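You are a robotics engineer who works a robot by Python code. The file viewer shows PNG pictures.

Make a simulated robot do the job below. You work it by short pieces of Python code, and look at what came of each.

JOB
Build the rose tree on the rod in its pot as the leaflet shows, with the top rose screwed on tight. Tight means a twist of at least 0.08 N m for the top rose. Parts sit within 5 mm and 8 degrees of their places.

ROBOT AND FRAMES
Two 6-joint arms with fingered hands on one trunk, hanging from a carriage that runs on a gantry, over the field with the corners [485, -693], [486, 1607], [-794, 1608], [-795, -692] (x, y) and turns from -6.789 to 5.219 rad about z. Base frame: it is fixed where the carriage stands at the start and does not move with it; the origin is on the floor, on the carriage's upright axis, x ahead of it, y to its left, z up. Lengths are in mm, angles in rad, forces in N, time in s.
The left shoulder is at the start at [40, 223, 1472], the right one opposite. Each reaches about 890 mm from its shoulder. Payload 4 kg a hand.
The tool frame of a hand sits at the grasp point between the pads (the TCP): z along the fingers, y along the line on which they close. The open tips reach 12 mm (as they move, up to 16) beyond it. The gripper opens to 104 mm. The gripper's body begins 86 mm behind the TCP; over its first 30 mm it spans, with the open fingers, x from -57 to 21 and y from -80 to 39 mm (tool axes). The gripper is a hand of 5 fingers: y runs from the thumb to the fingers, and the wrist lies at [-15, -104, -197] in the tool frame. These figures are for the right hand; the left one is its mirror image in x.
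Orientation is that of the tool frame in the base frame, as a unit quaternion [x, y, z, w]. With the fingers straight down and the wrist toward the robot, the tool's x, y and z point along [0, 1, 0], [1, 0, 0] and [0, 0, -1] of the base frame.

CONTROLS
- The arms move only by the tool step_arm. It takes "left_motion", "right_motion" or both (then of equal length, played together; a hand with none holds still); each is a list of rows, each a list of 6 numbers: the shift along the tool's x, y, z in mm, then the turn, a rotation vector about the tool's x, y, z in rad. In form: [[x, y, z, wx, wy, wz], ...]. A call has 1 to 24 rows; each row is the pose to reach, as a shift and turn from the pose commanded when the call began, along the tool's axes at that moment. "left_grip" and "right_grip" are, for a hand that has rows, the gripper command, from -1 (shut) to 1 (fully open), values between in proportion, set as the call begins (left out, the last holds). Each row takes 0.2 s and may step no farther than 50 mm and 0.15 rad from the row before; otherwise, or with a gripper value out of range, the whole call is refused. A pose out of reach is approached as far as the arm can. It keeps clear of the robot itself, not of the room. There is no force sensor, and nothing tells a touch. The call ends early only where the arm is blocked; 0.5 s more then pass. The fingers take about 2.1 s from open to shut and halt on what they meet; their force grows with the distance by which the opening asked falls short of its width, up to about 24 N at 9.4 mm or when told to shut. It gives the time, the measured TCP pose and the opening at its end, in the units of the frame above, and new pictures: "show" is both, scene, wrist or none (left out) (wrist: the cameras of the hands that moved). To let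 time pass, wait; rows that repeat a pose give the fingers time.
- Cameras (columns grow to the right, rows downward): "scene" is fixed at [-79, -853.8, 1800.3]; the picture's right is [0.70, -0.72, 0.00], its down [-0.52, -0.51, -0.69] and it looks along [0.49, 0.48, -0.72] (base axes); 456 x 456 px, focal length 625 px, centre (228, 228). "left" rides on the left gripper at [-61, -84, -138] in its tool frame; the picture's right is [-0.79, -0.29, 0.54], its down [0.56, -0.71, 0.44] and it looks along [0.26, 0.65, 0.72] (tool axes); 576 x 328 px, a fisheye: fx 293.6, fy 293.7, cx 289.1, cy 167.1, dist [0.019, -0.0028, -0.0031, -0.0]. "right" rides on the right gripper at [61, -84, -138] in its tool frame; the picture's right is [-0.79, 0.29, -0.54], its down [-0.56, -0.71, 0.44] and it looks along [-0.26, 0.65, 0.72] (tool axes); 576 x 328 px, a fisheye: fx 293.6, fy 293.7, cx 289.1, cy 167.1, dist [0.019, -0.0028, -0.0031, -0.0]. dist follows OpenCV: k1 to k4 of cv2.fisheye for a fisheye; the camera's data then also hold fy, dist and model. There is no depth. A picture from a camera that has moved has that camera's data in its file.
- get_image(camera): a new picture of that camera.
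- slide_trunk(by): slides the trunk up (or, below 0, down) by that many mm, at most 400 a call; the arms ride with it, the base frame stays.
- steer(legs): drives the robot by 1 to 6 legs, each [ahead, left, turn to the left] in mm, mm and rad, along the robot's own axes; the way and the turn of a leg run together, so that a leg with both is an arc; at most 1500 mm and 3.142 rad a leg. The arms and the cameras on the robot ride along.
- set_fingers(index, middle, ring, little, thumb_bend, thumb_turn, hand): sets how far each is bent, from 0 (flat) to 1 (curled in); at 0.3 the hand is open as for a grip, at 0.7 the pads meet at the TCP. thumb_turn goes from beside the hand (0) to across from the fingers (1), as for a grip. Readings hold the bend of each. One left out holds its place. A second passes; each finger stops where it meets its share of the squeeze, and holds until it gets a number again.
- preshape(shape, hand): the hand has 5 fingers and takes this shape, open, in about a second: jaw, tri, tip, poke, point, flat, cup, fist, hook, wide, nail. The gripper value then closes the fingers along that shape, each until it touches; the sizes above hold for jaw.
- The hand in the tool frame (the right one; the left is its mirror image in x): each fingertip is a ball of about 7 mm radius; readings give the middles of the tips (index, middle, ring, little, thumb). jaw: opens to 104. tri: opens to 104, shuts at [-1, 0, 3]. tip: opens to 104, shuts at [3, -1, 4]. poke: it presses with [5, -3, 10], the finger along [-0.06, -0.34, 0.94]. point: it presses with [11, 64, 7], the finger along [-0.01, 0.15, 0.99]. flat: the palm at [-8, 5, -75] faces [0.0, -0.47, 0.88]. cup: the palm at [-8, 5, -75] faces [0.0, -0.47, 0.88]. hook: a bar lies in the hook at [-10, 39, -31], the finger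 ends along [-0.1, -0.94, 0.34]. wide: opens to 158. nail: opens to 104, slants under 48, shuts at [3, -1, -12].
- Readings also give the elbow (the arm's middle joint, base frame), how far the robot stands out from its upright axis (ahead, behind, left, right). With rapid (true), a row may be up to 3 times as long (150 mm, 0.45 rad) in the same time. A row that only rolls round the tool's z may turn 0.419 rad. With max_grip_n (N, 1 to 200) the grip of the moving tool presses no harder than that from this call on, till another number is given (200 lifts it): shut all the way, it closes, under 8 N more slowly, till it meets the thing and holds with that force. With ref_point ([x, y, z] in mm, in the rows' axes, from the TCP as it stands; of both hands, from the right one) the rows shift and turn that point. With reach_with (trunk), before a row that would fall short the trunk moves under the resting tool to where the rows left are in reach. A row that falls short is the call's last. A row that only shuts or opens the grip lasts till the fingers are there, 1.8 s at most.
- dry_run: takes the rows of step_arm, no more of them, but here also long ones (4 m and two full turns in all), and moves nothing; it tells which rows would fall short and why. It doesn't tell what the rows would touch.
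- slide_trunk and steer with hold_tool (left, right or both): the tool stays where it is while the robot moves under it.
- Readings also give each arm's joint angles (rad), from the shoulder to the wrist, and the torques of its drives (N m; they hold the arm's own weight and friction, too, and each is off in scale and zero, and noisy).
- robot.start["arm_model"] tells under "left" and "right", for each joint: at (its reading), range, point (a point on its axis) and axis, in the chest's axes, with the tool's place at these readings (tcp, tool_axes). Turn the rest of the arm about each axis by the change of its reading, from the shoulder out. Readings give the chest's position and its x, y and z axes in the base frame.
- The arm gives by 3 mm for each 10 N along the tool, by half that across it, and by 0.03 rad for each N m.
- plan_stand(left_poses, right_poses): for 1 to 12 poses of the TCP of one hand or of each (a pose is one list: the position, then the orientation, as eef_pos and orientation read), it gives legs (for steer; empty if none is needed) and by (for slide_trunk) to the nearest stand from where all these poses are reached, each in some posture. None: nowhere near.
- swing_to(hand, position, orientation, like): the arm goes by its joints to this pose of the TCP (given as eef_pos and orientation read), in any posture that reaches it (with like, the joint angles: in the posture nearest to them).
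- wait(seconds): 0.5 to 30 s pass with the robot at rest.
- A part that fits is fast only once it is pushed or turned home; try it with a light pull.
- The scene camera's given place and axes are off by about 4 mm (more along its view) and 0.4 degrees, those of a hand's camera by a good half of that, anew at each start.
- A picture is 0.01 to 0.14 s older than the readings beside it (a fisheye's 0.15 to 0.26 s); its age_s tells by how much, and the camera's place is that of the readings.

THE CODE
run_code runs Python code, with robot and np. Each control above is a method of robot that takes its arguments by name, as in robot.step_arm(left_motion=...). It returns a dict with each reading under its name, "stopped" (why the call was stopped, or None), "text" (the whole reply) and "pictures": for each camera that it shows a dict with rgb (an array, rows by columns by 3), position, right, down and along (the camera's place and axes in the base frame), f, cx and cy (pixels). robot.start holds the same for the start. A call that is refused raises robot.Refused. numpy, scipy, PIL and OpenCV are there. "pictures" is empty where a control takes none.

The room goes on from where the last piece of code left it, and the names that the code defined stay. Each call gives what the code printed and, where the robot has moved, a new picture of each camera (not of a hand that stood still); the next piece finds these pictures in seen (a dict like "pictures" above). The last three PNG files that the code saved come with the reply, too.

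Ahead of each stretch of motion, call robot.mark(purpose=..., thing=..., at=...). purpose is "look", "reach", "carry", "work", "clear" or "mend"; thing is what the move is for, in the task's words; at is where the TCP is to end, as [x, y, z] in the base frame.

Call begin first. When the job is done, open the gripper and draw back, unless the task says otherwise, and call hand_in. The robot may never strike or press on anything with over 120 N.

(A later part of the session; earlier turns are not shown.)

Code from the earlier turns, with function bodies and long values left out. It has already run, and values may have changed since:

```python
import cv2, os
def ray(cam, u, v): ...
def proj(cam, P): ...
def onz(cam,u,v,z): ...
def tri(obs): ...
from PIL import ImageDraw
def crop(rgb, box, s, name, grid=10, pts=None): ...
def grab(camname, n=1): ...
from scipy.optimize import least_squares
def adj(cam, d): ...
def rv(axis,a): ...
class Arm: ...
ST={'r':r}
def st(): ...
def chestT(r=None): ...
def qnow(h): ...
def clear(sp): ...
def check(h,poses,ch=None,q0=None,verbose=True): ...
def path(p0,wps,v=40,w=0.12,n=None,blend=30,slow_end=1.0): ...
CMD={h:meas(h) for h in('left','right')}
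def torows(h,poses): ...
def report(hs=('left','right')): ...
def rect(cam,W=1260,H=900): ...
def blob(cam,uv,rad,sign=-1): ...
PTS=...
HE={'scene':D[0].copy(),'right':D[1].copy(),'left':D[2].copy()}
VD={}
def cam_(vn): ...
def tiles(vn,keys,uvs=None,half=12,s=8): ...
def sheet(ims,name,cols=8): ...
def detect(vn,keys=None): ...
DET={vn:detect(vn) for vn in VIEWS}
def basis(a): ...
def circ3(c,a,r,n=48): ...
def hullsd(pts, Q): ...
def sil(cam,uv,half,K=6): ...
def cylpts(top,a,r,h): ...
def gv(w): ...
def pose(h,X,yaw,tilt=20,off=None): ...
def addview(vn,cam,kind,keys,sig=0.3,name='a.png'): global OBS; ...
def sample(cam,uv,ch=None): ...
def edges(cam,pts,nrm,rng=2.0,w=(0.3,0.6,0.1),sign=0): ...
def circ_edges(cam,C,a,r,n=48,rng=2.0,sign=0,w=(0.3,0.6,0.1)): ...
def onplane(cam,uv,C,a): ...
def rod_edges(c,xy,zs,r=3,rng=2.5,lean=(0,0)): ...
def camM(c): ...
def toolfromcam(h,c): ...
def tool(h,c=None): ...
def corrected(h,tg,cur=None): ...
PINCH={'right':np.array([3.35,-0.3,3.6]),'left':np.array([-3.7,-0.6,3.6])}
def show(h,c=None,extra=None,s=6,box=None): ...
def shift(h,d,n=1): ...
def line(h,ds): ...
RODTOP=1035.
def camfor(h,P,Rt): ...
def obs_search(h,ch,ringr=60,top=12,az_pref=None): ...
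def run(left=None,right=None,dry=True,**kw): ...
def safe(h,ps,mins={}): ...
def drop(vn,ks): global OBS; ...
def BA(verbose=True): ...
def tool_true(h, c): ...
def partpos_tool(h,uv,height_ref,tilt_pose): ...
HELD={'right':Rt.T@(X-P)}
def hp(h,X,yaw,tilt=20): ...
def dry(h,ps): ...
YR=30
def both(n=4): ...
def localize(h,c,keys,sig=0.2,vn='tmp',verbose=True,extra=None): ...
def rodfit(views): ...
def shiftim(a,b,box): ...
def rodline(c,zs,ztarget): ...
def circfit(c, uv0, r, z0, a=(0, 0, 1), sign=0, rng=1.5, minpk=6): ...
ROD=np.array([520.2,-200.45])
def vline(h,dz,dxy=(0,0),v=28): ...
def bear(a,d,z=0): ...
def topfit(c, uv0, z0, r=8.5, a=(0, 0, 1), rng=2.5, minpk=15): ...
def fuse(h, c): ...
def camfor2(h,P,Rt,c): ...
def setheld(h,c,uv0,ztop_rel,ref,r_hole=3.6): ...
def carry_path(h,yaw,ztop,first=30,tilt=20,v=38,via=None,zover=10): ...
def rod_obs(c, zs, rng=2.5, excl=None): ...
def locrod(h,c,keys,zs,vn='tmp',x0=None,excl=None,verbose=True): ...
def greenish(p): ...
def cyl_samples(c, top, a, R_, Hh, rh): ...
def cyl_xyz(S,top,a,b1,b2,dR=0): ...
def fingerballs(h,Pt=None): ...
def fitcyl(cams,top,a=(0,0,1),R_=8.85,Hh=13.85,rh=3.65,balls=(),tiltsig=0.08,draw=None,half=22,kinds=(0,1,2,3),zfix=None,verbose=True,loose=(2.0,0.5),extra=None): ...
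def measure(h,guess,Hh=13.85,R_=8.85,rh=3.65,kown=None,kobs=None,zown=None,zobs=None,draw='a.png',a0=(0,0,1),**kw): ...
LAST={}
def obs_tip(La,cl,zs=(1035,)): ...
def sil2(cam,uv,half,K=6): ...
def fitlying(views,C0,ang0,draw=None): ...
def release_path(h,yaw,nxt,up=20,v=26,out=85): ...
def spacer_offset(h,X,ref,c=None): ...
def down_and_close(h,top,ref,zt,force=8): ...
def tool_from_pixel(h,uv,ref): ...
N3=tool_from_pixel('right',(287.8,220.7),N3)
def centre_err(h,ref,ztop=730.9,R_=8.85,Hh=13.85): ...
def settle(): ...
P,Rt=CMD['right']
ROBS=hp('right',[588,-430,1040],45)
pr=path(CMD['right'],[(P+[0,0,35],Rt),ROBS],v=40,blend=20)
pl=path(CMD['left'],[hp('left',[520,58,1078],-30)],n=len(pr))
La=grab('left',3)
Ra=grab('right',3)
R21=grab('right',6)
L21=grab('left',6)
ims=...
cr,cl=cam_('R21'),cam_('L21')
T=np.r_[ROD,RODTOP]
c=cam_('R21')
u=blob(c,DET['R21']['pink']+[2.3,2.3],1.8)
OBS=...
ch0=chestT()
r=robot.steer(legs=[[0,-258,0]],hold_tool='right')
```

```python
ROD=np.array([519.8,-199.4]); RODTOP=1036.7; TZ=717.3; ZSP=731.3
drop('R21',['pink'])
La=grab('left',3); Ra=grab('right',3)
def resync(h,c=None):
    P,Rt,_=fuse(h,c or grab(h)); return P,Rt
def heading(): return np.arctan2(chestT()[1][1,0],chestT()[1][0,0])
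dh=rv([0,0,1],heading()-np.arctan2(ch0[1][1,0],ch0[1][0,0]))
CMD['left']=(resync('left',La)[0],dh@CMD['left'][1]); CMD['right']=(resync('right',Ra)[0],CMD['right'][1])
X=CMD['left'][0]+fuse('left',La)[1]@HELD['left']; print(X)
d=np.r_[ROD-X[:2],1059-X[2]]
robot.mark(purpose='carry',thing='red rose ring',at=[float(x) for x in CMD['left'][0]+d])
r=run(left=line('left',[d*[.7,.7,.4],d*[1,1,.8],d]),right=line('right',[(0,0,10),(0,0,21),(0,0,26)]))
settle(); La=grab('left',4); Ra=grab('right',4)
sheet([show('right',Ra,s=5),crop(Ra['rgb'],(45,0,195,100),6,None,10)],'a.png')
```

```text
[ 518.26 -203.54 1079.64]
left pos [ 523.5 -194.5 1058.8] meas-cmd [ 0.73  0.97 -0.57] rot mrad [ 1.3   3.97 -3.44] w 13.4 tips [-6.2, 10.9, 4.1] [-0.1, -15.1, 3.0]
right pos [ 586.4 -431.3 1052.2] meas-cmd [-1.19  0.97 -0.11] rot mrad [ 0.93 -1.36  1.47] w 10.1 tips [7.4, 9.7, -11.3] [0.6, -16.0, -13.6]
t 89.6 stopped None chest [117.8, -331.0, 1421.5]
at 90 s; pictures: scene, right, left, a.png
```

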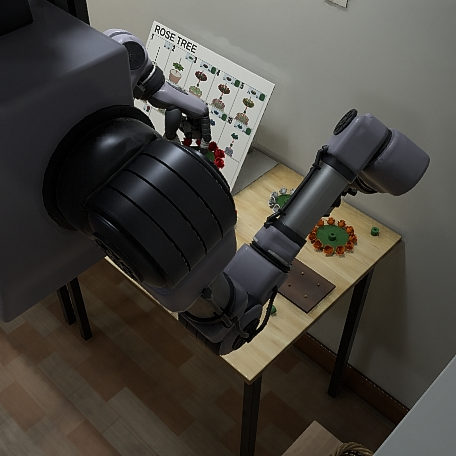

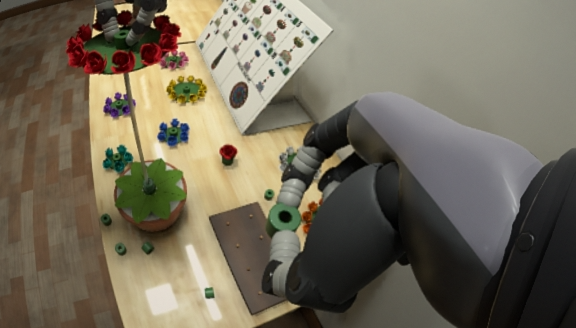

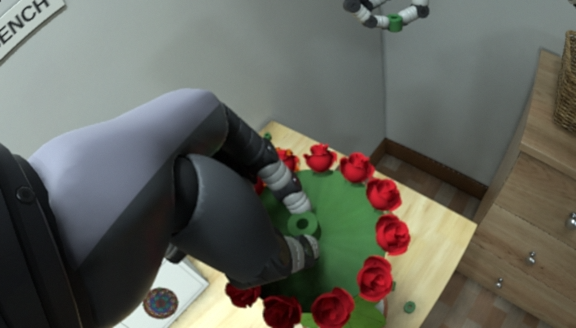

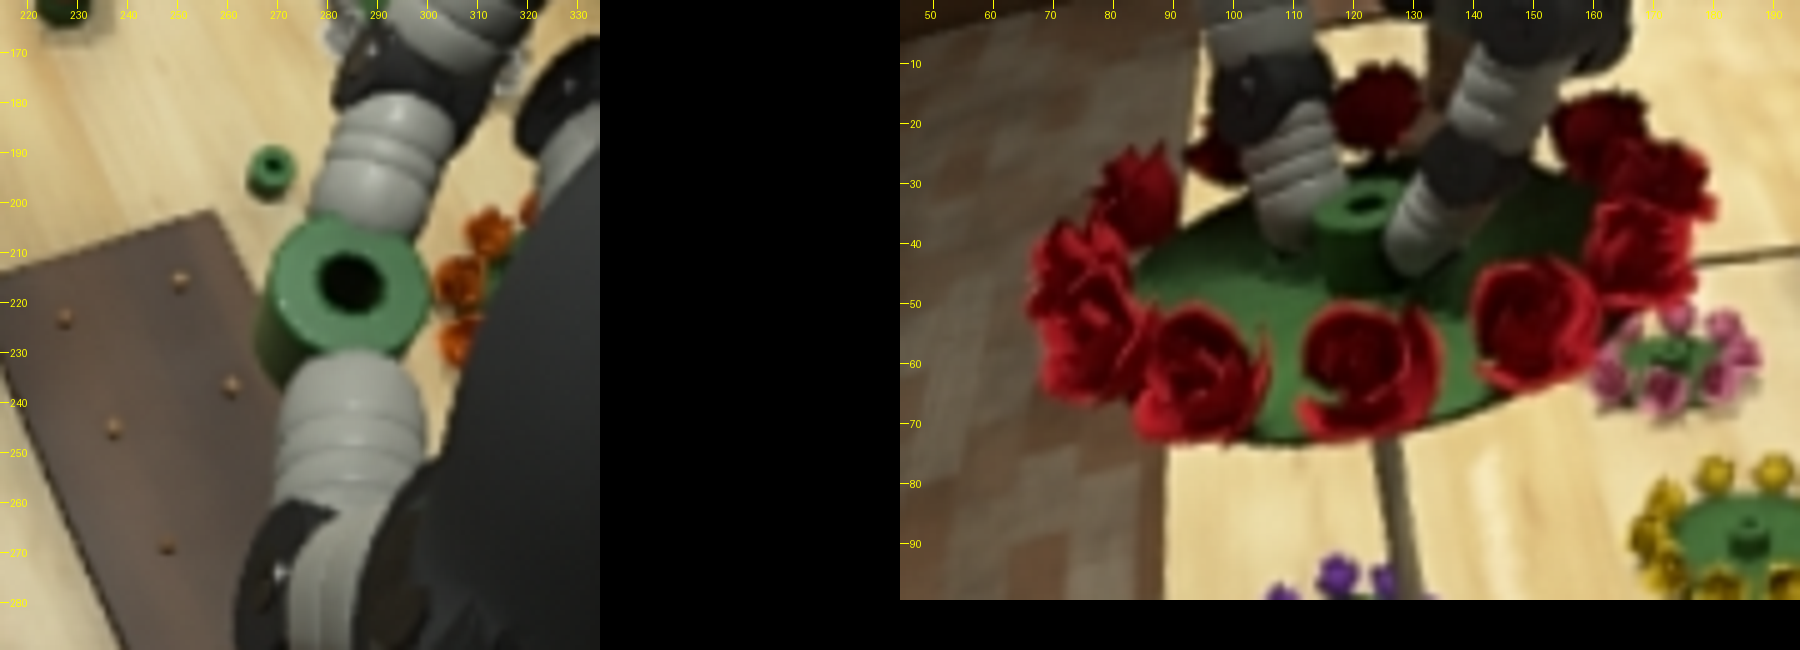

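```python
def hue(p):
    h=cv2.cvtColor(np.clip(p,0,255)[None].astype('u1'),cv2.COLOR_RGB2HSV)[0].astype(float); return h[:,0]*2,h[:,1]/255,h[:,2]
ROSEHUE=dict(red=355,orange=22,yellow=50,pink=325,purple=275,blue=220,teal=175)
def rim_edges(c,top,a,Rd,hd,col,rng):
    n_=120; C=top-hd*a; p=proj(c,circ3(C,a,Rd,n_)); t=np.roll(p,-1,0)-np.roll(p,1,0); n=np.c_[t[:,1],-t[:,0]]; n/=np.linalg.norm(n,axis=1)[:,None]; n*=np.sign(((p-p.mean(0))*n).sum(1))[:,None]
    e,pk=edges(c,p,n,rng); H,W=c['rgb'].shape[:2]
    pi_=sample(c,(e-1.8*n)[None])[0]; po=sample(c,(e+2.2*n)[None])[0]; ho,so,vo=hue(po)
    ok=(pk>14)&(greenish(pi_)>0.1)&(greenish(po)<0.08)&(e[:,0]>2)&(e[:,1]>2)&(e[:,0]<W-2)&(e[:,1]<H-2)
    if col in ROSEHUE: ok&=~((abs((ho-ROSEHUE[col]+180)%360-180)<22)&(so>(0.3 if col in('pink','purple') else 0.62 if col in('yellow','orange') else 0.5)))
    else: ok&=so>0.2
    return e[ok]
def fitrim(cams,tops,col,Rd,hd,a0=(0,0,1),free=False,draw=None):
    x=np.r_[np.array(a0[:2])/a0[2],Rd,hd]; ax=lambda x:np.array([x[0],x[1],1])/np.linalg.norm([x[0],x[1],1])
    for it in range(4):
        E=[rim_edges(c,t,ax(x),x[2],x[3],col,5 if it<2 else 2) for c,t in zip(cams,tops)]
        def f(x):
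            a=ax(x); r=[(np.linalg.norm(onplane(c,e,t-x[3]*a,a)-(t-x[3]*a),axis=1)-x[2])/(0.25*np.linalg.norm(t-c['position'])/170) for c,t,e in zip(cams,tops,E) if len(e)]
            return np.r_[np.concatenate(r),(x[2]-Rd)/(5 if free else 0.15),(x[3]-hd)/(3 if free else 0.2),x[:2]/(1e-4 if free else 0.15)]
        nd=sum(len(e) for e in E)
        def loss(z):
            rho=np.array([z,np.ones_like(z),0*z]); t=1+z[:nd]; rho[0,:nd]=np.log(t); rho[1,:nd]=1/t; rho[2,:nd]=-1/t**2; return rho
        s=least_squares(f,x,loss=loss,f_scale=4 if it<2 else 1.5,x_scale=[.02,.02,1,1]); x=s.x
    print(col,'tilt deg',np.degrees(x[:2]),'Rd %.2f hd %.2f'%(x[2],x[3]),'n',[len(e) for e in E],'med %.2f'%np.median(abs(s.fun[:nd])))
    if draw:
        ims=[]
        for c,t,e in zip(cams,tops,E):
            p=proj(c,circ3(t-x[3]*ax(x),ax(x),x[2],60)); lo=p.min(0)-12; hi=p.max(0)+12
            im=crop(c['rgb'],(lo[0],lo[1],hi[0],hi[1]),620/max(hi-lo),None,10,p-.5); dd=ImageDraw.Draw(im); sc=620/max(hi-lo)
            for u,v in e: X_=(u-round(lo[0]))*sc;Y_=(v-round(lo[1]))*sc; dd.ellipse([X_-1.5,Y_-1.5,X_+1.5,Y_+1.5],fill=(0,255,255))
            ims.append(im)
        sheet(ims,draw)
    return ax(x),x[2],x[3]
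RIM={}
RIM['red']=fitrim([cam_('L3')],[PTS['red']],'red',50,15,free=True,draw='c.png')[1:]
KOBS_R=['sp_near','sp_set','sp_mid','teal','blue','yellow','pin1','pin2','pin5','pin6','pin7']
co=locrod('right',Ra,KOBS_R,np.arange(820,1015,4),'obs')
cw=locrod('left',La,['sp_set','sp_far'],[],'own')
u1,_=circfit(cw,(302.5,223.6),3.5,1059,sign=1); u2,_=circfit(co,(122.2,33.9),3.5,1059,sign=1); print(u1,u2,blob(co,u2,3.3))
X,res=tri([(cw,*u1),(co,*u2)]); print(X-np.r_[ROD,RODTOP],res)
a,_,_=fitrim([cw,co],[onz(cw,*u1,X[2]),onz(co,*u2,X[2])],'red',*RIM['red'],draw='a.png')
sheet(tiles('own',['sp_set','sp_far']),'b.png')
```

```text
red tilt deg [-0. -0.] Rd 49.30 hd 14.47 n [20] med 0.26
loc right [ 1.23 -0.73  0.58  0.99 -0.69  0.4 ] {'sp_near': 0.09, 'sp_set': 0.14, 'sp_mid': 0.17, 'teal': 0.21, 'blue': 0.19, 'yellow': 0.25, 'pin1': 0.08, 'pin2': 0.18, 'pin5': 0.19, 'pin6': 0.07, 'pin7': 5.16} rod [(820, 0.0), (840, 0.9), (860, -0.0), (876, -0.1), (892, -0.1), (908, -0.1), (924, -0.0), (940, -0.0), (956, 0.5), (984, -0.2), (1000, -0.0)] 44
loc left [-0.48  0.07 -0.2   0.43 -0.9   0.95] {'sp_set': 0.2, 'sp_far': 0.25} rod [] 0
[302.44 223.84] [122.71  34.1 ] [122.73  34.05]
[ 0.96  2.72 20.93] [array([-1. , -0.6]), array([-0.5,  0.4])]
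red tilt deg [-0.75  0.44] Rd 49.66 hd 14.99 n [9, 10] med 1.17
at 90 s; pictures: c.png, a.png, b.png
```

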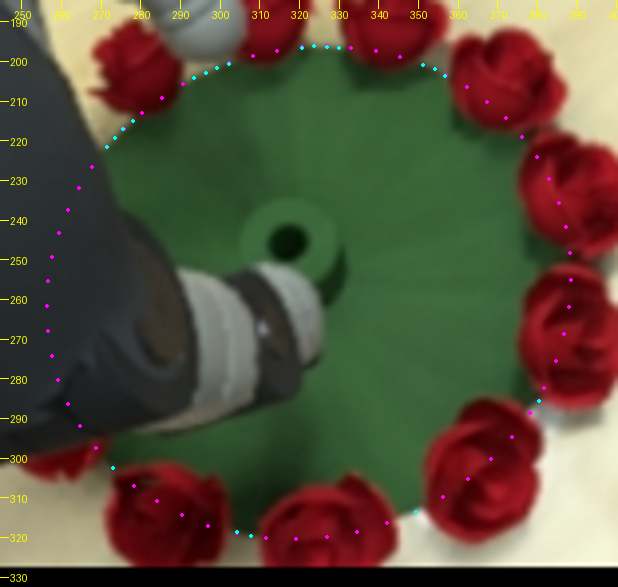

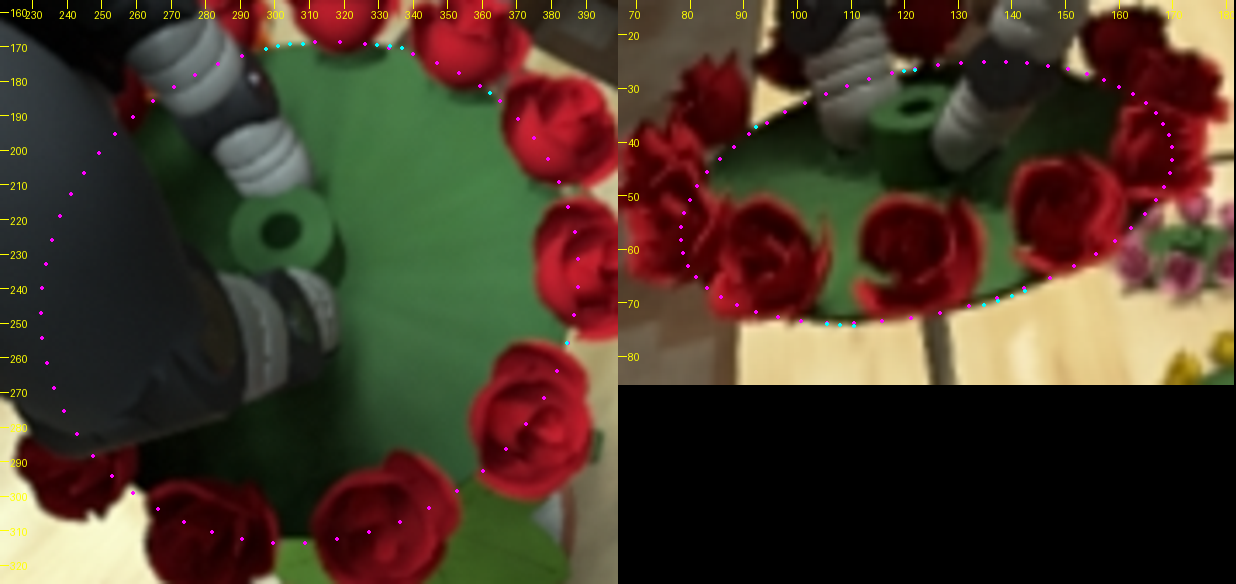

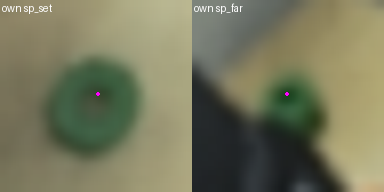

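```python
_detect0=detect
def detect(vn,keys=None):
    d=_detect0(vn,keys); c=cam_(vn)
    for k in list(d):
        v=c['position']-PTS[k]; ang=np.degrees(np.arccos(v[2]/np.linalg.norm(v)))
        if k.startswith('sp') and ang<33:
            try:
                top,_=fitcyl([c],PTS[k],tiltsig=1e-4,zfix=PTS[k][2],loose=(0.01,),verbose=False,kinds=(1,3)); d[k]=proj(c,top)
            except Exception as ex: d.pop(k)
    return d
def lateral_solve(cams,uvs,z):
    A=[];b=[]
    for c,u in zip(cams,uvs):
        w=ray(c,*u); n=np.array([w[1],-w[0]]); n/=np.linalg.norm(n); A.append(n); b.append(n@c['position'][:2])
    return np.linalg.solve(np.array(A),np.array(b))
for keys in ([],['sp_set'],['sp_set','sp_far']):
    cw=locrod('left',La,keys,[],'own') if keys else adj(La,HE['left'])
    X,res=tri([(cw,*u1),(co,*u2)]); print(keys,X-np.r_[ROD,RODTOP],res,'lateral only',lateral_solve([cw,co],[u1,u2],X[2])-ROD)
```

```text
[] [ 0.71  2.34 20.99] [array([-1.4, -0.8]), array([-0.8,  0.5])] lateral only [1.56 1.28]
loc left [-0.2  -0.47  0.34  1.27 -0.65 -0.17] {'sp_set': 0.18} rod [] 0
['sp_set'] [ 1.    1.96 21.34] [array([-0.9, -0.5]), array([-0.5,  0.4])] lateral only [1.56 1.25]
loc left [-0.22 -0.46  0.31  0.97 -1.05 -0.58] {'sp_set': 0.2, 'sp_far': 0.11} rod [] 0
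['sp_set', 'sp_far'] [ 1.01  2.04 21.31] [array([-0.9, -0.5]), array([-0.5,  0.3])] lateral only [1.56 1.36]
at 90 s; pictures: none, as the robot has not moved
```

```python
def ring_measure(h,kown,kobs,zown=(),zobs=np.arange(820,1015,4),ztop=None,save='a.png'):
    o='left' if h=='right' else 'right'
    a_,b_=grab(h,4),grab(o,4)
    cw=locrod(h,a_,kown,zown,'own',verbose=False); co=locrod(o,b_,kobs,zobs,'obs',verbose=False)
    P,Rt=tool_true(h,cw); X=P+Rt@HELD[h]
    u1,_=circfit(cw,blob(cw,proj(cw,X),6),3.5,X[2],sign=1)
    u2=blob(co,blob(co,proj(co,X),4.5),3.6*co['f']/np.linalg.norm(X-co['position'])); u2b,_=circfit(co,u2,3.4,X[2],sign=1)
    X,res=tri([(cw,*u1),(co,*(u2+u2b)/2)]); xy=lateral_solve([cw,co],[u1,(u2+u2b)/2],X[2])
    print('VD',VD['own']*[1,1,1,1e3,1e3,1e3],VD['obs']*[1,1,1,1e3,1e3,1e3],'u',u1,u2,u2b); print('tri',X-np.r_[ROD,RODTOP],res,'lateral',xy-ROD)
    ims=[crop(c['rgb'],(u[0]-hf,u[1]-hf,round(u[0]-hf)+2*hf,round(u[1]-hf)+2*hf),250/hf,None,10,np.r_[[u],proj(c,np.array([np.r_[ROD,z] for z in np.arange(RODTOP,960,-12)]))]-.5) for c,u,hf in((cw,u1,25),(co,u2,50))]
    sheet(ims,save); LAST.update(cw=cw,co=co,u1=u1,u2=u2,X=X)
    return np.r_[0.75*xy+0.25*X[:2],X[2]]-np.r_[ROD,RODTOP]
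robot.mark(purpose='carry',thing='red rose ring',at=[float(x) for x in CMD['left'][0]+[-1.7,-1.4,-3.6]])
r=run(left=line('left',[(-1.7,-1.4,-1.8),(-1.7,-1.4,-3.6)])); settle()
e=ring_measure('left',['sp_set','sp_far'],KOBS_R); print(e)
```

```text
left pos [ 522.8 -197.6 1055.7] meas-cmd [ 1.73 -0.73 -0.07] rot mrad [ 1.3   3.97 -3.44] w 13.4 tips [-6.2, 10.9, 4.1] [-0.1, -15.1, 3.0]
t 90.9 stopped None chest [117.9, -330.9, 1421.5]
VD [-0.56  0.42  0.28 -1.53 -1.66  0.02] [ 1.24 -0.63  0.57  1.05 -0.76  0.29] u [302.42 223.84] [122.67  32.14] [122.2   31.99]
tri [-0.51  1.67 22.85] [array([-3.3, -1.9]), array([-1.8,  1.2])] lateral [ 1.43 -0.75]
[ 0.94 -0.14 22.85]
at 91 s; pictures: scene, left, a.png
```

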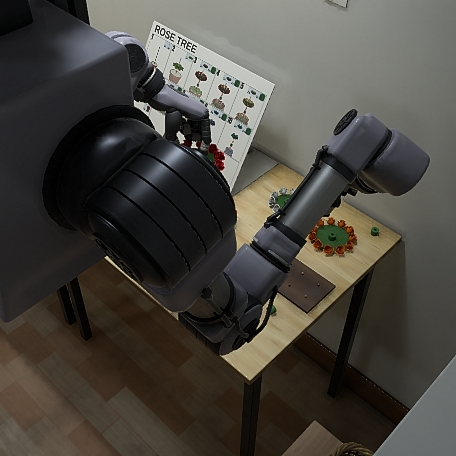

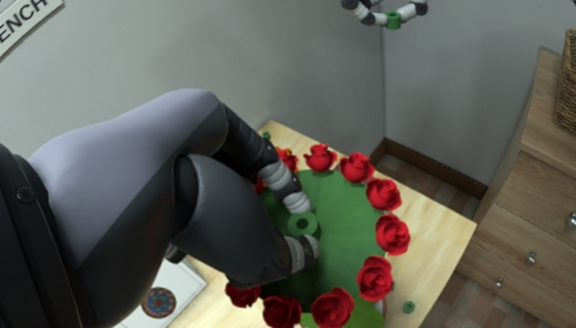

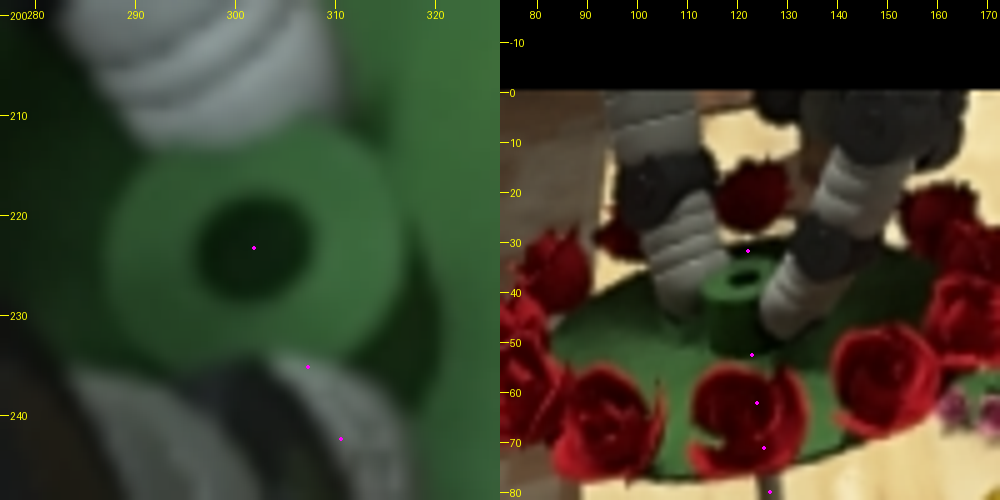

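```python
def findhole(c,X,search=7,a=(0,0,1),rin=2.2,rout=5.6):
    p0=proj(c,X); pin=np.r_[proj(c,circ3(X,a,rin,10)),proj(c,circ3(X,a,rin/2,6))]-p0; pout=proj(c,circ3(X,a,rout,24))-p0
    o=np.arange(-search,search+.01,0.5); G=np.stack(np.meshgrid(o,o),-1).reshape(-1,1,2)+p0
    gi=sample(c,G+pin)[...,1].mean(1); so=sample(c,G+pout); go=np.percentile(so[...,1]*(greenish(so)>0.1),30,axis=1)
    u=G[np.argmax(go-gi),0]
    # centroid of darkness inside the top face
    for it in range(3):
        rs=np.concatenate([circ3(X,a,r_,max(6,int(7*r_))) for r_ in np.arange(0.3,5.2,0.35)]); q=proj(c,rs)-p0+u
        g=sample(c,q[None])[0][:,1]; so=sample(c,(pout+u)[None])[0]; bg=np.median(so[:,1][greenish(so)>0.1]); lo=g.min()
        w=np.clip((bg-g)/(bg-lo)-0.3,0,0.45); u=(q*w[:,None]).sum(0)/w.sum()
    return u
def ring_measure(h,kown,kobs,zown=(),zobs=np.arange(820,1015,4),save='a.png'):
    o='left' if h=='right' else 'right'
    a_,b_=grab(h,4),grab(o,4)
    cw=locrod(h,a_,kown,zown,'own',verbose=False); co=locrod(o,b_,kobs,zobs,'obs',verbose=False)
    P,Rt=tool_true(h,cw); X=P+Rt@HELD[h]
    u1,_=circfit(cw,findhole(cw,X),3.5,X[2],sign=1); u2=findhole(co,X)
    X,res=tri([(cw,*u1),(co,*u2)]); xy=lateral_solve([cw,co],[u1,u2],X[2])
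    print('VD',VD['own']*[1,1,1,1e3,1e3,1e3],VD['obs']*[1,1,1,1e3,1e3,1e3],'u',u1,u2); print('tri',X-np.r_[ROD,RODTOP],res,'lateral',xy-ROD)
    ims=[crop(c['rgb'],(u[0]-hf,u[1]-hf,round(u[0]-hf)+2*hf,round(u[1]-hf)+2*hf),250/hf,None,10,np.r_[[u],proj(c,np.array([np.r_[ROD,z] for z in np.arange(RODTOP,960,-12)]))]-.5) for c,u,hf in((cw,u1,25),(co,u2,50))]
    sheet(ims,save); LAST.update(cw=cw,co=co,u1=u1,u2=u2,X=X)
    return np.r_[0.75*xy+0.25*X[:2],X[2]]-np.r_[ROD,RODTOP]
e=ring_measure('left',['sp_set','sp_far'],KOBS_R); print(e)
```

```text
VD [-0.55  0.42  0.28 -1.53 -1.64  0.  ] [ 1.27 -0.66  0.58  1.02 -0.82  0.26] u [302.42 223.84] [121.99  37.64]
tri [-0.01  0.3  18.1 ] [array([-0.7, -0.4]), array([-0.4,  0.3])] lateral [ 0.42 -0.25]
[ 0.31 -0.11 18.1 ]
at 91 s; pictures: a.png
```

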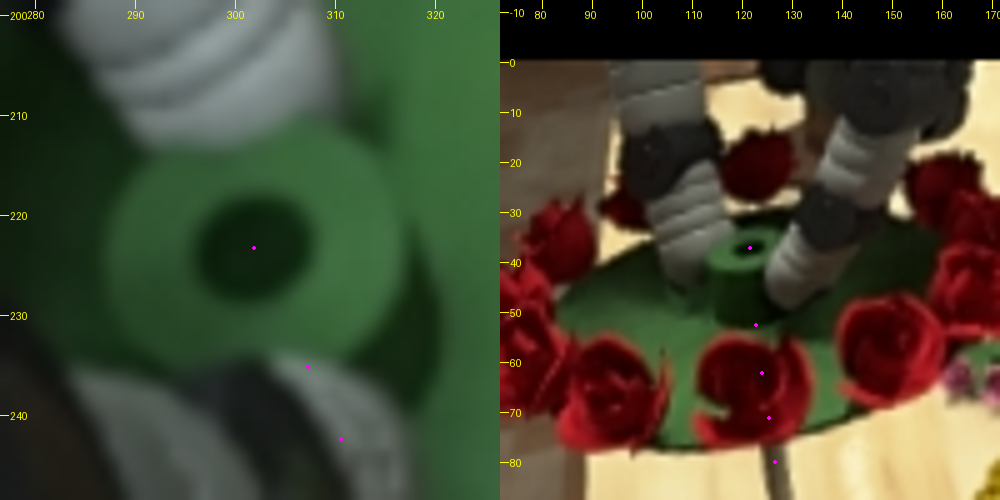

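```python
def insert(h,e,depth):
    d=np.array([-e[0],-e[1],0]); zs=[-0.8,-3,-6,-depth] if depth>7 else [-0.8,-3,-depth]
    r=run(**{h:line(h,[d+[0,0,z] for z in zs])}); settle()
robot.mark(purpose='carry',thing='red rose ring',at=[float(x) for x in CMD['left'][0]+[-0.4,0.1,-10]])
insert('left',[0.4,-0.1],10)
e=ring_measure('left',['sp_set','sp_far'],KOBS_R,zobs=np.arange(820,1002,4)); print(e,st()['left_joint torques'])
```

```text
left pos [ 519.8 -196.5 1044.5] meas-cmd [-0.87  0.27 -1.27] rot mrad [ 1.    3.8  -5.14] w 13.4 tips [-6.2, 10.9, 4.1] [-0.1, -15.1, 3.0]
t 92.6 stopped None chest [117.9, -331.0, 1421.5]
VD [-0.32 -0.33  0.3   0.27 -3.24 -1.36] [ 1.26 -0.66  0.57  1.1  -0.72  0.29] u [302.52 223.86] [121.87  46.3 ]
tri [-1.36  0.15  7.96] [array([-1.2, -0.6]), array([-0.6,  0.5])] lateral [-0.64 -0.77]
[-0.82 -0.54  7.96] [9.9, -2.82, 1.0, 5.49, 0.04, 0.63, 0.21]
at 93 s; pictures: scene, left, a.png
```

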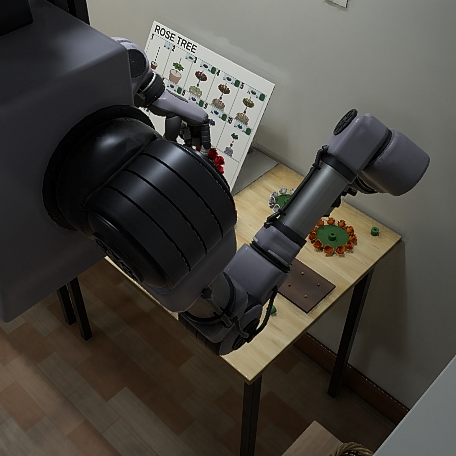

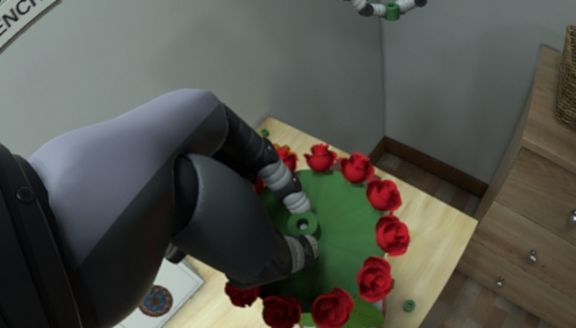

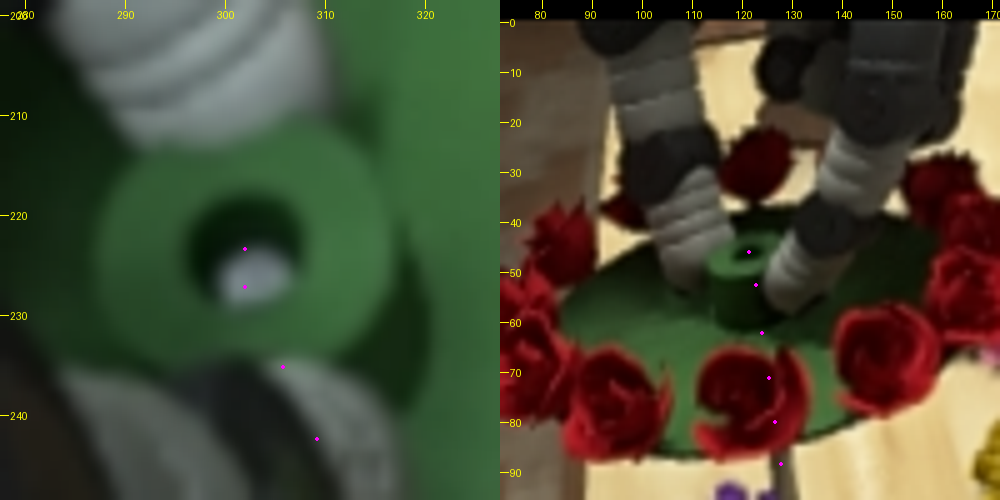

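```python
def onrod(h,kown,kobs,save='a.png'):
    o='left' if h=='right' else 'right'
    a_,b_=grab(h,3),grab(o,3); P,Rt,c0=fuse(h,a_); X=P+Rt@HELD[h]
    co=locrod(o,b_,kobs,[],'obs',verbose=False)
    ro=rod_obs(co,np.arange(1010,1034,2),3); 
    dv=[( (o_[1]-proj(co,np.r_[ROD,o_[0]]))@o_[2]) for o_ in ro]
    print('held at',X,'off',X[:2]-ROD,'tip deflection px',np.round(np.median(dv),2) if dv else None,st()[h+'_joint torques'])
    u=proj(co,X); t=proj(co,np.r_[ROD,RODTOP])
    sheet([show(h,a_,s=4),crop(b_['rgb'],(u[0]-45,u[1]-40,u[0]+45,u[1]+45),6,None,10,proj(co,np.array([np.r_[ROD,z] for z in (X[2],X[2]+30)]))-.5),crop(b_['rgb'],(t[0]-12,t[1]-12,t[0]+12,t[1]+30),12,None,10,proj(co,np.array([np.r_[ROD,z] for z in (RODTOP,RODTOP-20)]))-.5)],save)
    return X
robot.mark(purpose='carry',thing='red rose ring',at=[float(x) for x in CMD['left'][0]+[0.5,0.4,-227]])
r=run(left=vline('left',-115,(0.5,0.4),v=30)); settle()
X=onrod('left',[],['sp_near','sp_set','sp_mid','yellow','pin1','pin2','pin5','pin6'])
```

```text
left pos [ 521.8 -195.6  930.6] meas-cmd [ 0.63  0.77 -0.17] rot mrad [ 1.    3.8  -5.14] w 12.0 tips [-6.4, 12.0, 4.2] [-0.1, -15.1, 3.0]
t 94.7 stopped None chest [117.9, -331.1, 1421.6]
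held at [ 518.97 -199.74  929.88] off [-0.83 -0.34] tip deflection px 0.77 [8.1, -2.29, 1.07, 6.41, -0.28, 0.43, 0.16]
at 95 s; pictures: scene, left, a.png
```

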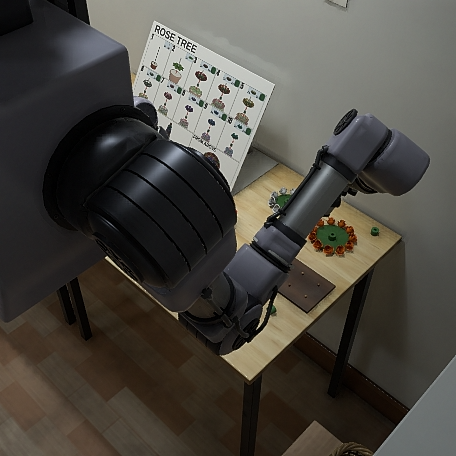

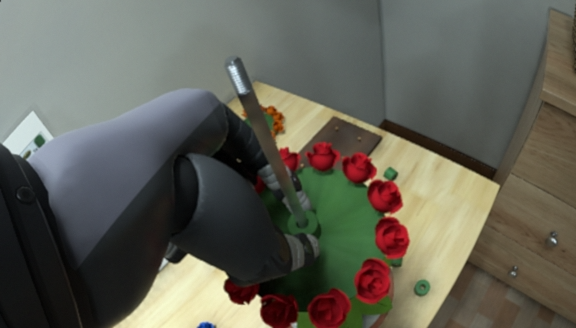

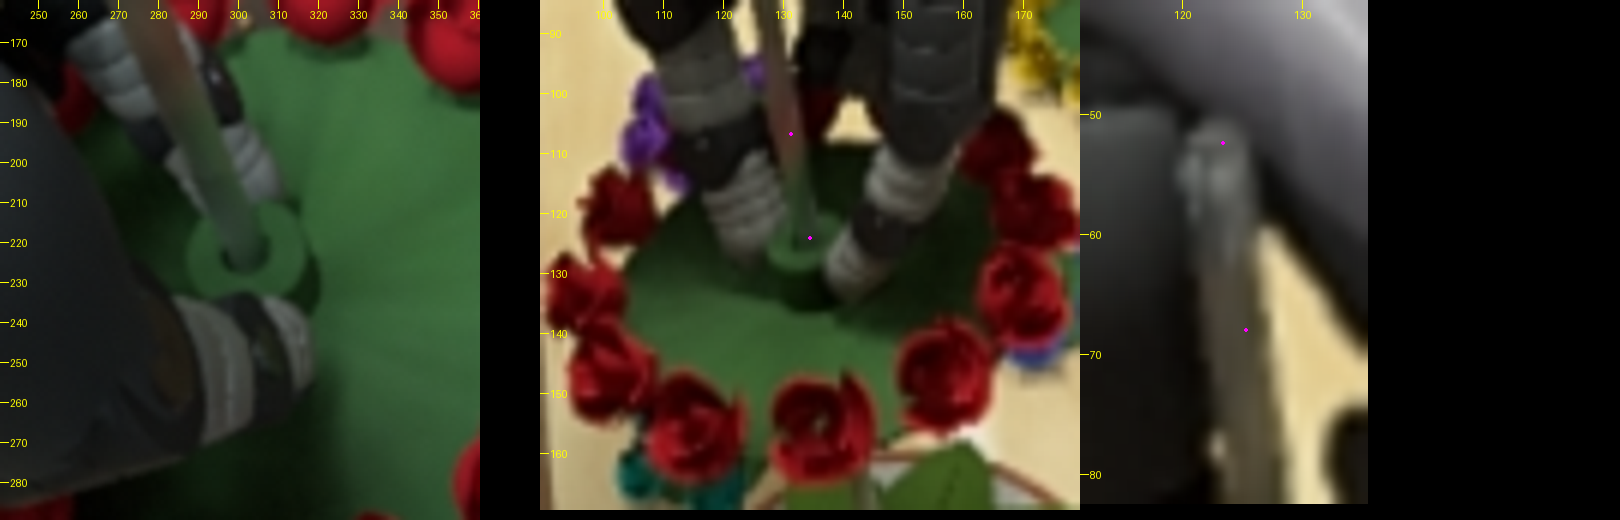

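```python
r=run(left=vline('left',-112.5,(0.3,0.0),v=30)); settle()
X=onrod('left',[],['sp_near','sp_set','sp_mid','yellow','pin1','pin2','pin5','pin6'])
```

```text
left pos [ 520.1 -196.8  818.2] meas-cmd [-1.37 -0.43 -0.07] rot mrad [ 0.01  5.5  -5.32] w 11.0 tips [-5.4, 11.2, 4.2] [-1.4, -14.9, 2.5]
t 96.8 stopped None chest [117.8, -331.0, 1421.5]
held at [ 517.1  -199.92  816.83] off [-2.7  -0.52] tip deflection px 0.52 [9.09, -2.26, 1.12, 5.94, -0.19, 0.37, 0.22]
at 97 s; pictures: scene, left, a.png
```

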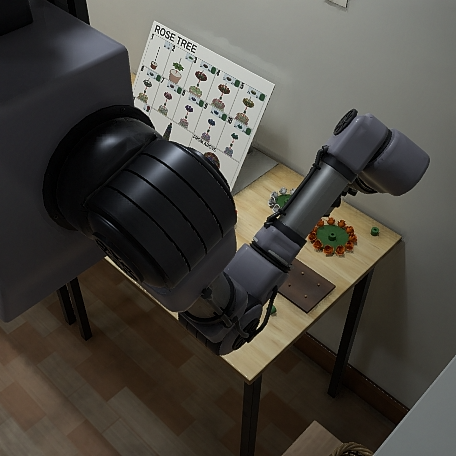

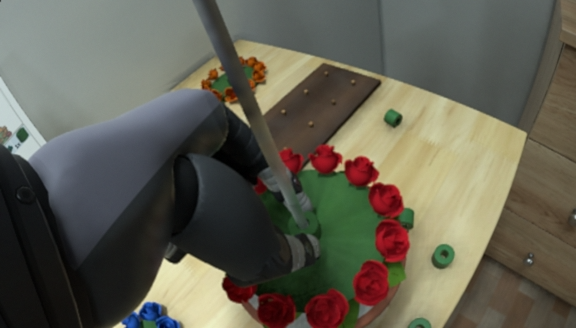

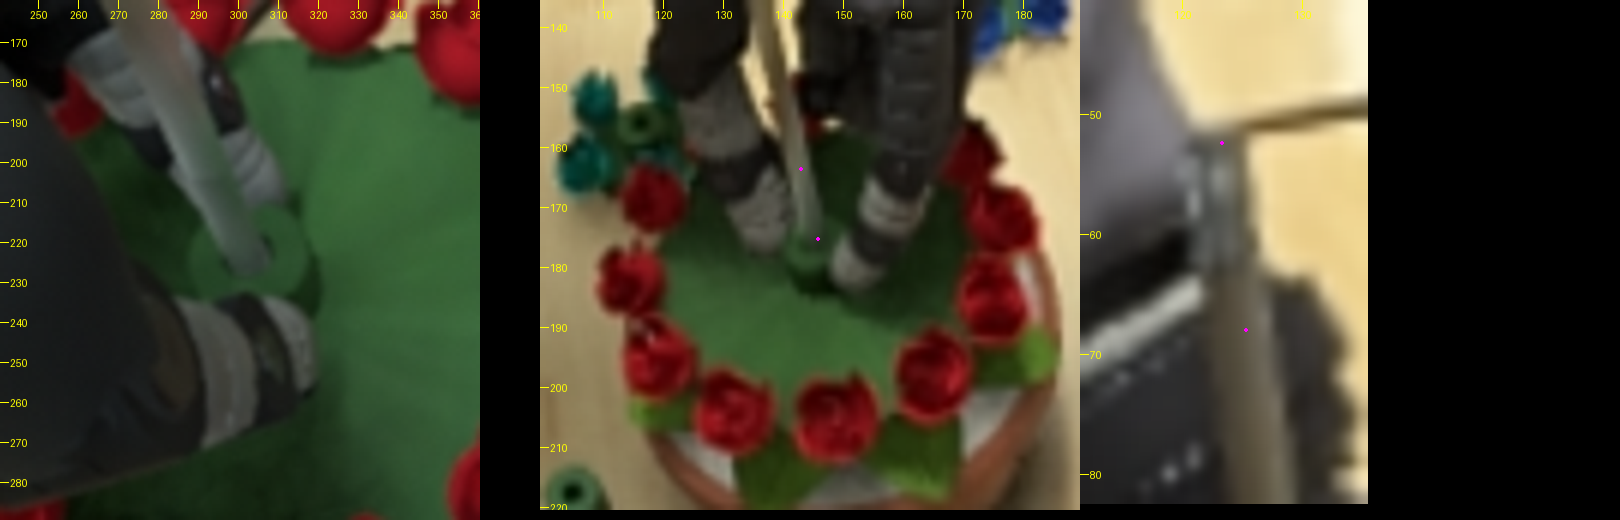

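```python
STACK=[(65,789),(61,822)]
robot.mark(purpose='clear',thing='red rose ring',at=[594,28,1047])
r=run(left=line('left',[(0,0,0)]),left_grip=gv(32))
LOBS=pose('left',[592,25,1045],-45)
P,Rt=CMD['left']
pl=path(CMD['left'],[(P+[0,0,32],Rt),(P+bear(60,50,45),Rt),(P+bear(70,130,90),Rt),LOBS],v=36,blend=10)
Ra=grab('right',3); uv=setheld('right',Ra,(285.3,216.8),1.4,N3)
pr=path(CMD['right'],[hp('right',[ROD[0],ROD[1]-260,1076],YR)],n=len(pl))
safe('left',pl,dict(rod=3)); safe('right',pr)
r=run(left=pl,right=pr)
def shift_base(legs,hold=None):
    ch0=chestT(); h0=heading(); kw={'hold_tool':hold} if hold else {}
    r=robot.steer(legs=legs,**kw); ST['r']=r; print('steer',r['stopped'],r['chest position'],round(heading(),4),[l for l in r['text'].split('\n') if 'short' in l or 'bump' in l or 'cut' in l])
    settle(); dh=rv([0,0,1],heading()-h0)
    for h in('left','right'):
        CMD[h]=(resync(h)[0],CMD[h][1] if hold in(h,'both') else dh@CMD[h][1])
    report()
robot.mark(purpose='carry',thing='spacer 2',at=[float(ROD[0]),float(ROD[1]),1063])
shift_base([[0,260,0]],'left')
```

```text
left pos [ 520.3 -196.   818.6] meas-cmd [-1.17  0.37  0.33] rot mrad [-0.58  3.29 -2.15] w 30.7 tips [-7.9, 23.4, 4.9] [-0.4, -24.2, 3.1]
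t 98.9 stopped None chest [117.8, -331.0, 1421.5]
held [285.71 217.23] 3.7416342162599743 [  5.    -1.73 -12.76]
left n 12 ikerr 0.0 margin 0.36 dq 0.09 {'rod': 13, 'stack': 26, 'table': 130, 'leaflet': 217, 'wall': 272} q [ 0.29  0.68  1.66  1.35 -1.58 -0.48]
right n 12 ikerr 0.0 margin 0.13 dq 0.04 {'rod': 220, 'stack': 299, 'table': 315, 'leaflet': 441, 'wall': 283} q [ 0.06 -0.15  2.27  0.45 -1.85 -0.2 ]
left pos [ 594.9   27.3 1046.1] meas-cmd [-0.33  0.19 -1.09] rot mrad [-2.45  6.54 -4.14] w 30.7 tips [-7.9, 23.4, 4.9] [-0.4, -24.2, 3.1]
right pos [ 521.  -456.5 1062. ] meas-cmd [-0.46  2.33 -0.3 ] rot mrad [-1.82 -4.82  3.04] w 10.3 tips [6.7, 9.3, -12.3] [0.2, -16.2, -13.3]
t 101.8 stopped None chest [117.8, -331.1, 1421.5]
steer None [119.5, -70.8, 1421.6] -0.0003 []
left pos [ 595.2   27.2 1046. ] meas-cmd [ 0.29 -1.1  -0.58] rot mrad [-3.19  4.1  -1.87] w 30.7 tips [-7.9, 23.4, 4.9] [-0.4, -24.2, 3.1]
right pos [ 521.6 -197.7 1062.1] meas-cmd [-0.46 -0.35  0.36] rot mrad [-1.69 -5.3   4.23] w 10.3 tips [6.7, 9.3, -12.3] [0.2, -16.2, -13.3]
t 108.0 stopped None chest [119.5, -71.1, 1421.6]
at 108 s; pictures: scene, right, left
```

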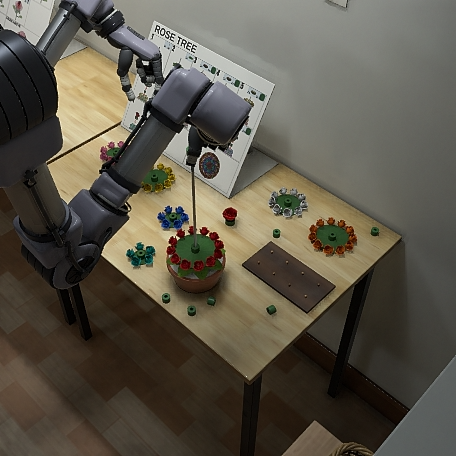

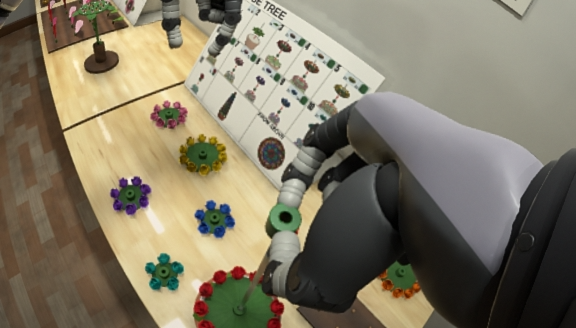

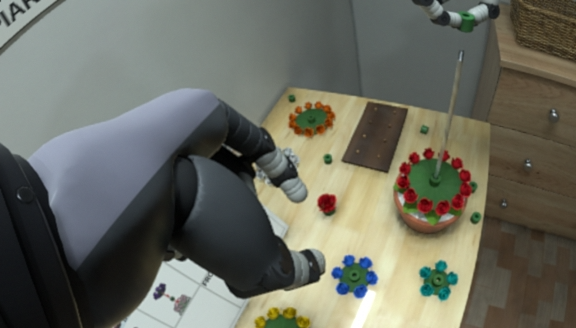

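```python
KOBS_L=['sp_near','sp_mid','orange','pin1','pin2','pin5','pin6','pin8']; KOWN_R=['yellow','purple','blue']
def sp_measure(h,kown,kobs,zlow,ztip=1034,draw='a.png',a0=(0,0,1),**kw):
    o='left' if h=='right' else 'right'
    a_,b_=grab(h,4),grab(o,4)
    cw=locrod(h,a_,kown,np.arange(zlow+25,1018,5),'own',verbose=False)
    co=locrod(o,b_,kobs,np.r_[np.arange(zlow+25,1000,8),np.arange(1000,ztip,1.5)],'obs',verbose=False)
    P,Rt=tool_true(h,cw); X=P+Rt@HELD[h]
    u1=findhole(cw,X,a=a0); u2=findhole(co,X,a=a0); X0,res=tri([(cw,*u1),(co,*u2)])
    print('start',X0-np.r_[ROD,RODTOP],res,'VD',VD['own']*[1,1,1,1e3,1e3,1e3],VD['obs']*[1,1,1,1e3,1e3,1e3])
    top,a=fitcyl([cw,co],X0,a0,balls=fingerballs(h,(P,Rt)),draw=draw,**kw)
    bot=top-14*a-np.r_[ROD,RODTOP]; tp=top-np.r_[ROD,RODTOP]; print('bottom',bot,'top',tp); LAST.update(cw=cw,co=co,top=top,a=a)
    return np.r_[0.7*bot[:2]+0.3*tp[:2],bot[2]]
def seat_height(c,z0,r=8.8):
    best=[]
    for z in np.arange(z0-8,z0+8.01,0.25):
        C=np.r_[ROD,z]; v=c['position'][:2]-ROD; ph=np.arctan2(v[1],v[0]); t=ph+np.linspace(-1.2,1.2,15); dirs=np.c_[np.cos(t),np.sin(t),0*t]
        up=sample(c,proj(c,C+(r-1.8)*dirs)[None])[0][:,1]; dn=sample(c,proj(c,C+r*dirs-[0,0,2.2])[None])[0][:,1]; best.append((np.median(up-dn),z))
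    return max(best)
e=sp_measure('right',KOWN_R,KOBS_L,820); print('seat',seat_height(LAST['co'],815),seat_height(LAST['cw'],815))
d=np.array([-e[0],-e[1],2.5-e[2]])
if np.linalg.norm(e[:2])<6:
    robot.mark(purpose='carry',thing='spacer 2',at=[float(x) for x in CMD['right'][0]+d])
    r=run(right=line('right',[d*[.7,.7,.45],d*[1,1,.85],d])); settle()
    e=sp_measure('right',KOWN_R,KOBS_L,820,draw='b.png')
```

```text
start [-0.08  2.   40.01] [array([ 0.3, -0.2]), array([0.2, 0.1])] VD [-0.64 -0.27  0.04  0.35 -0.42  0.51] [-0.55 -0.09  1.08 -0.96  0.6  -0.14]
cyl top [ 519.64 -197.34 1076.83] tilt deg [-1.26  0.21] nuis [-0.88  1.11  0.   -0.07] n [58, 61] med 0.14
bottom [ 0.15  2.01 26.14] top [-0.16  2.06 40.13]
seat (np.float32(28.492645), np.float64(813.75)) (np.float32(27.605865), np.float64(807.0))
right pos [ 521.2 -198.5 1037.9] meas-cmd [-0.81  0.88 -0.2 ] rot mrad [-1.69 -5.3   4.23] w 10.3 tips [6.7, 9.3, -12.3] [0.2, -16.2, -13.3]
t 109.1 stopped None chest [119.4, -71.0, 1421.6]
start [-0.34  0.01 15.92] [array([ 0.2, -0.1]), array([0.1, 0.1])] VD [-0.61  0.22  0.41 -0.9   0.03  0.36] [-0.61 -0.08  1.29 -0.83  0.69 -0.04]
cyl top [ 519.3  -199.39 1052.82] tilt deg [-1.6  -0.42] nuis [-1.41  2.2  -0.07 -0.14] n [59, 52] med 0.15
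bottom [-0.1   0.12  2.13] top [-0.5   0.01 16.12]
at 110 s; pictures: scene, right, a.png, b.png
```

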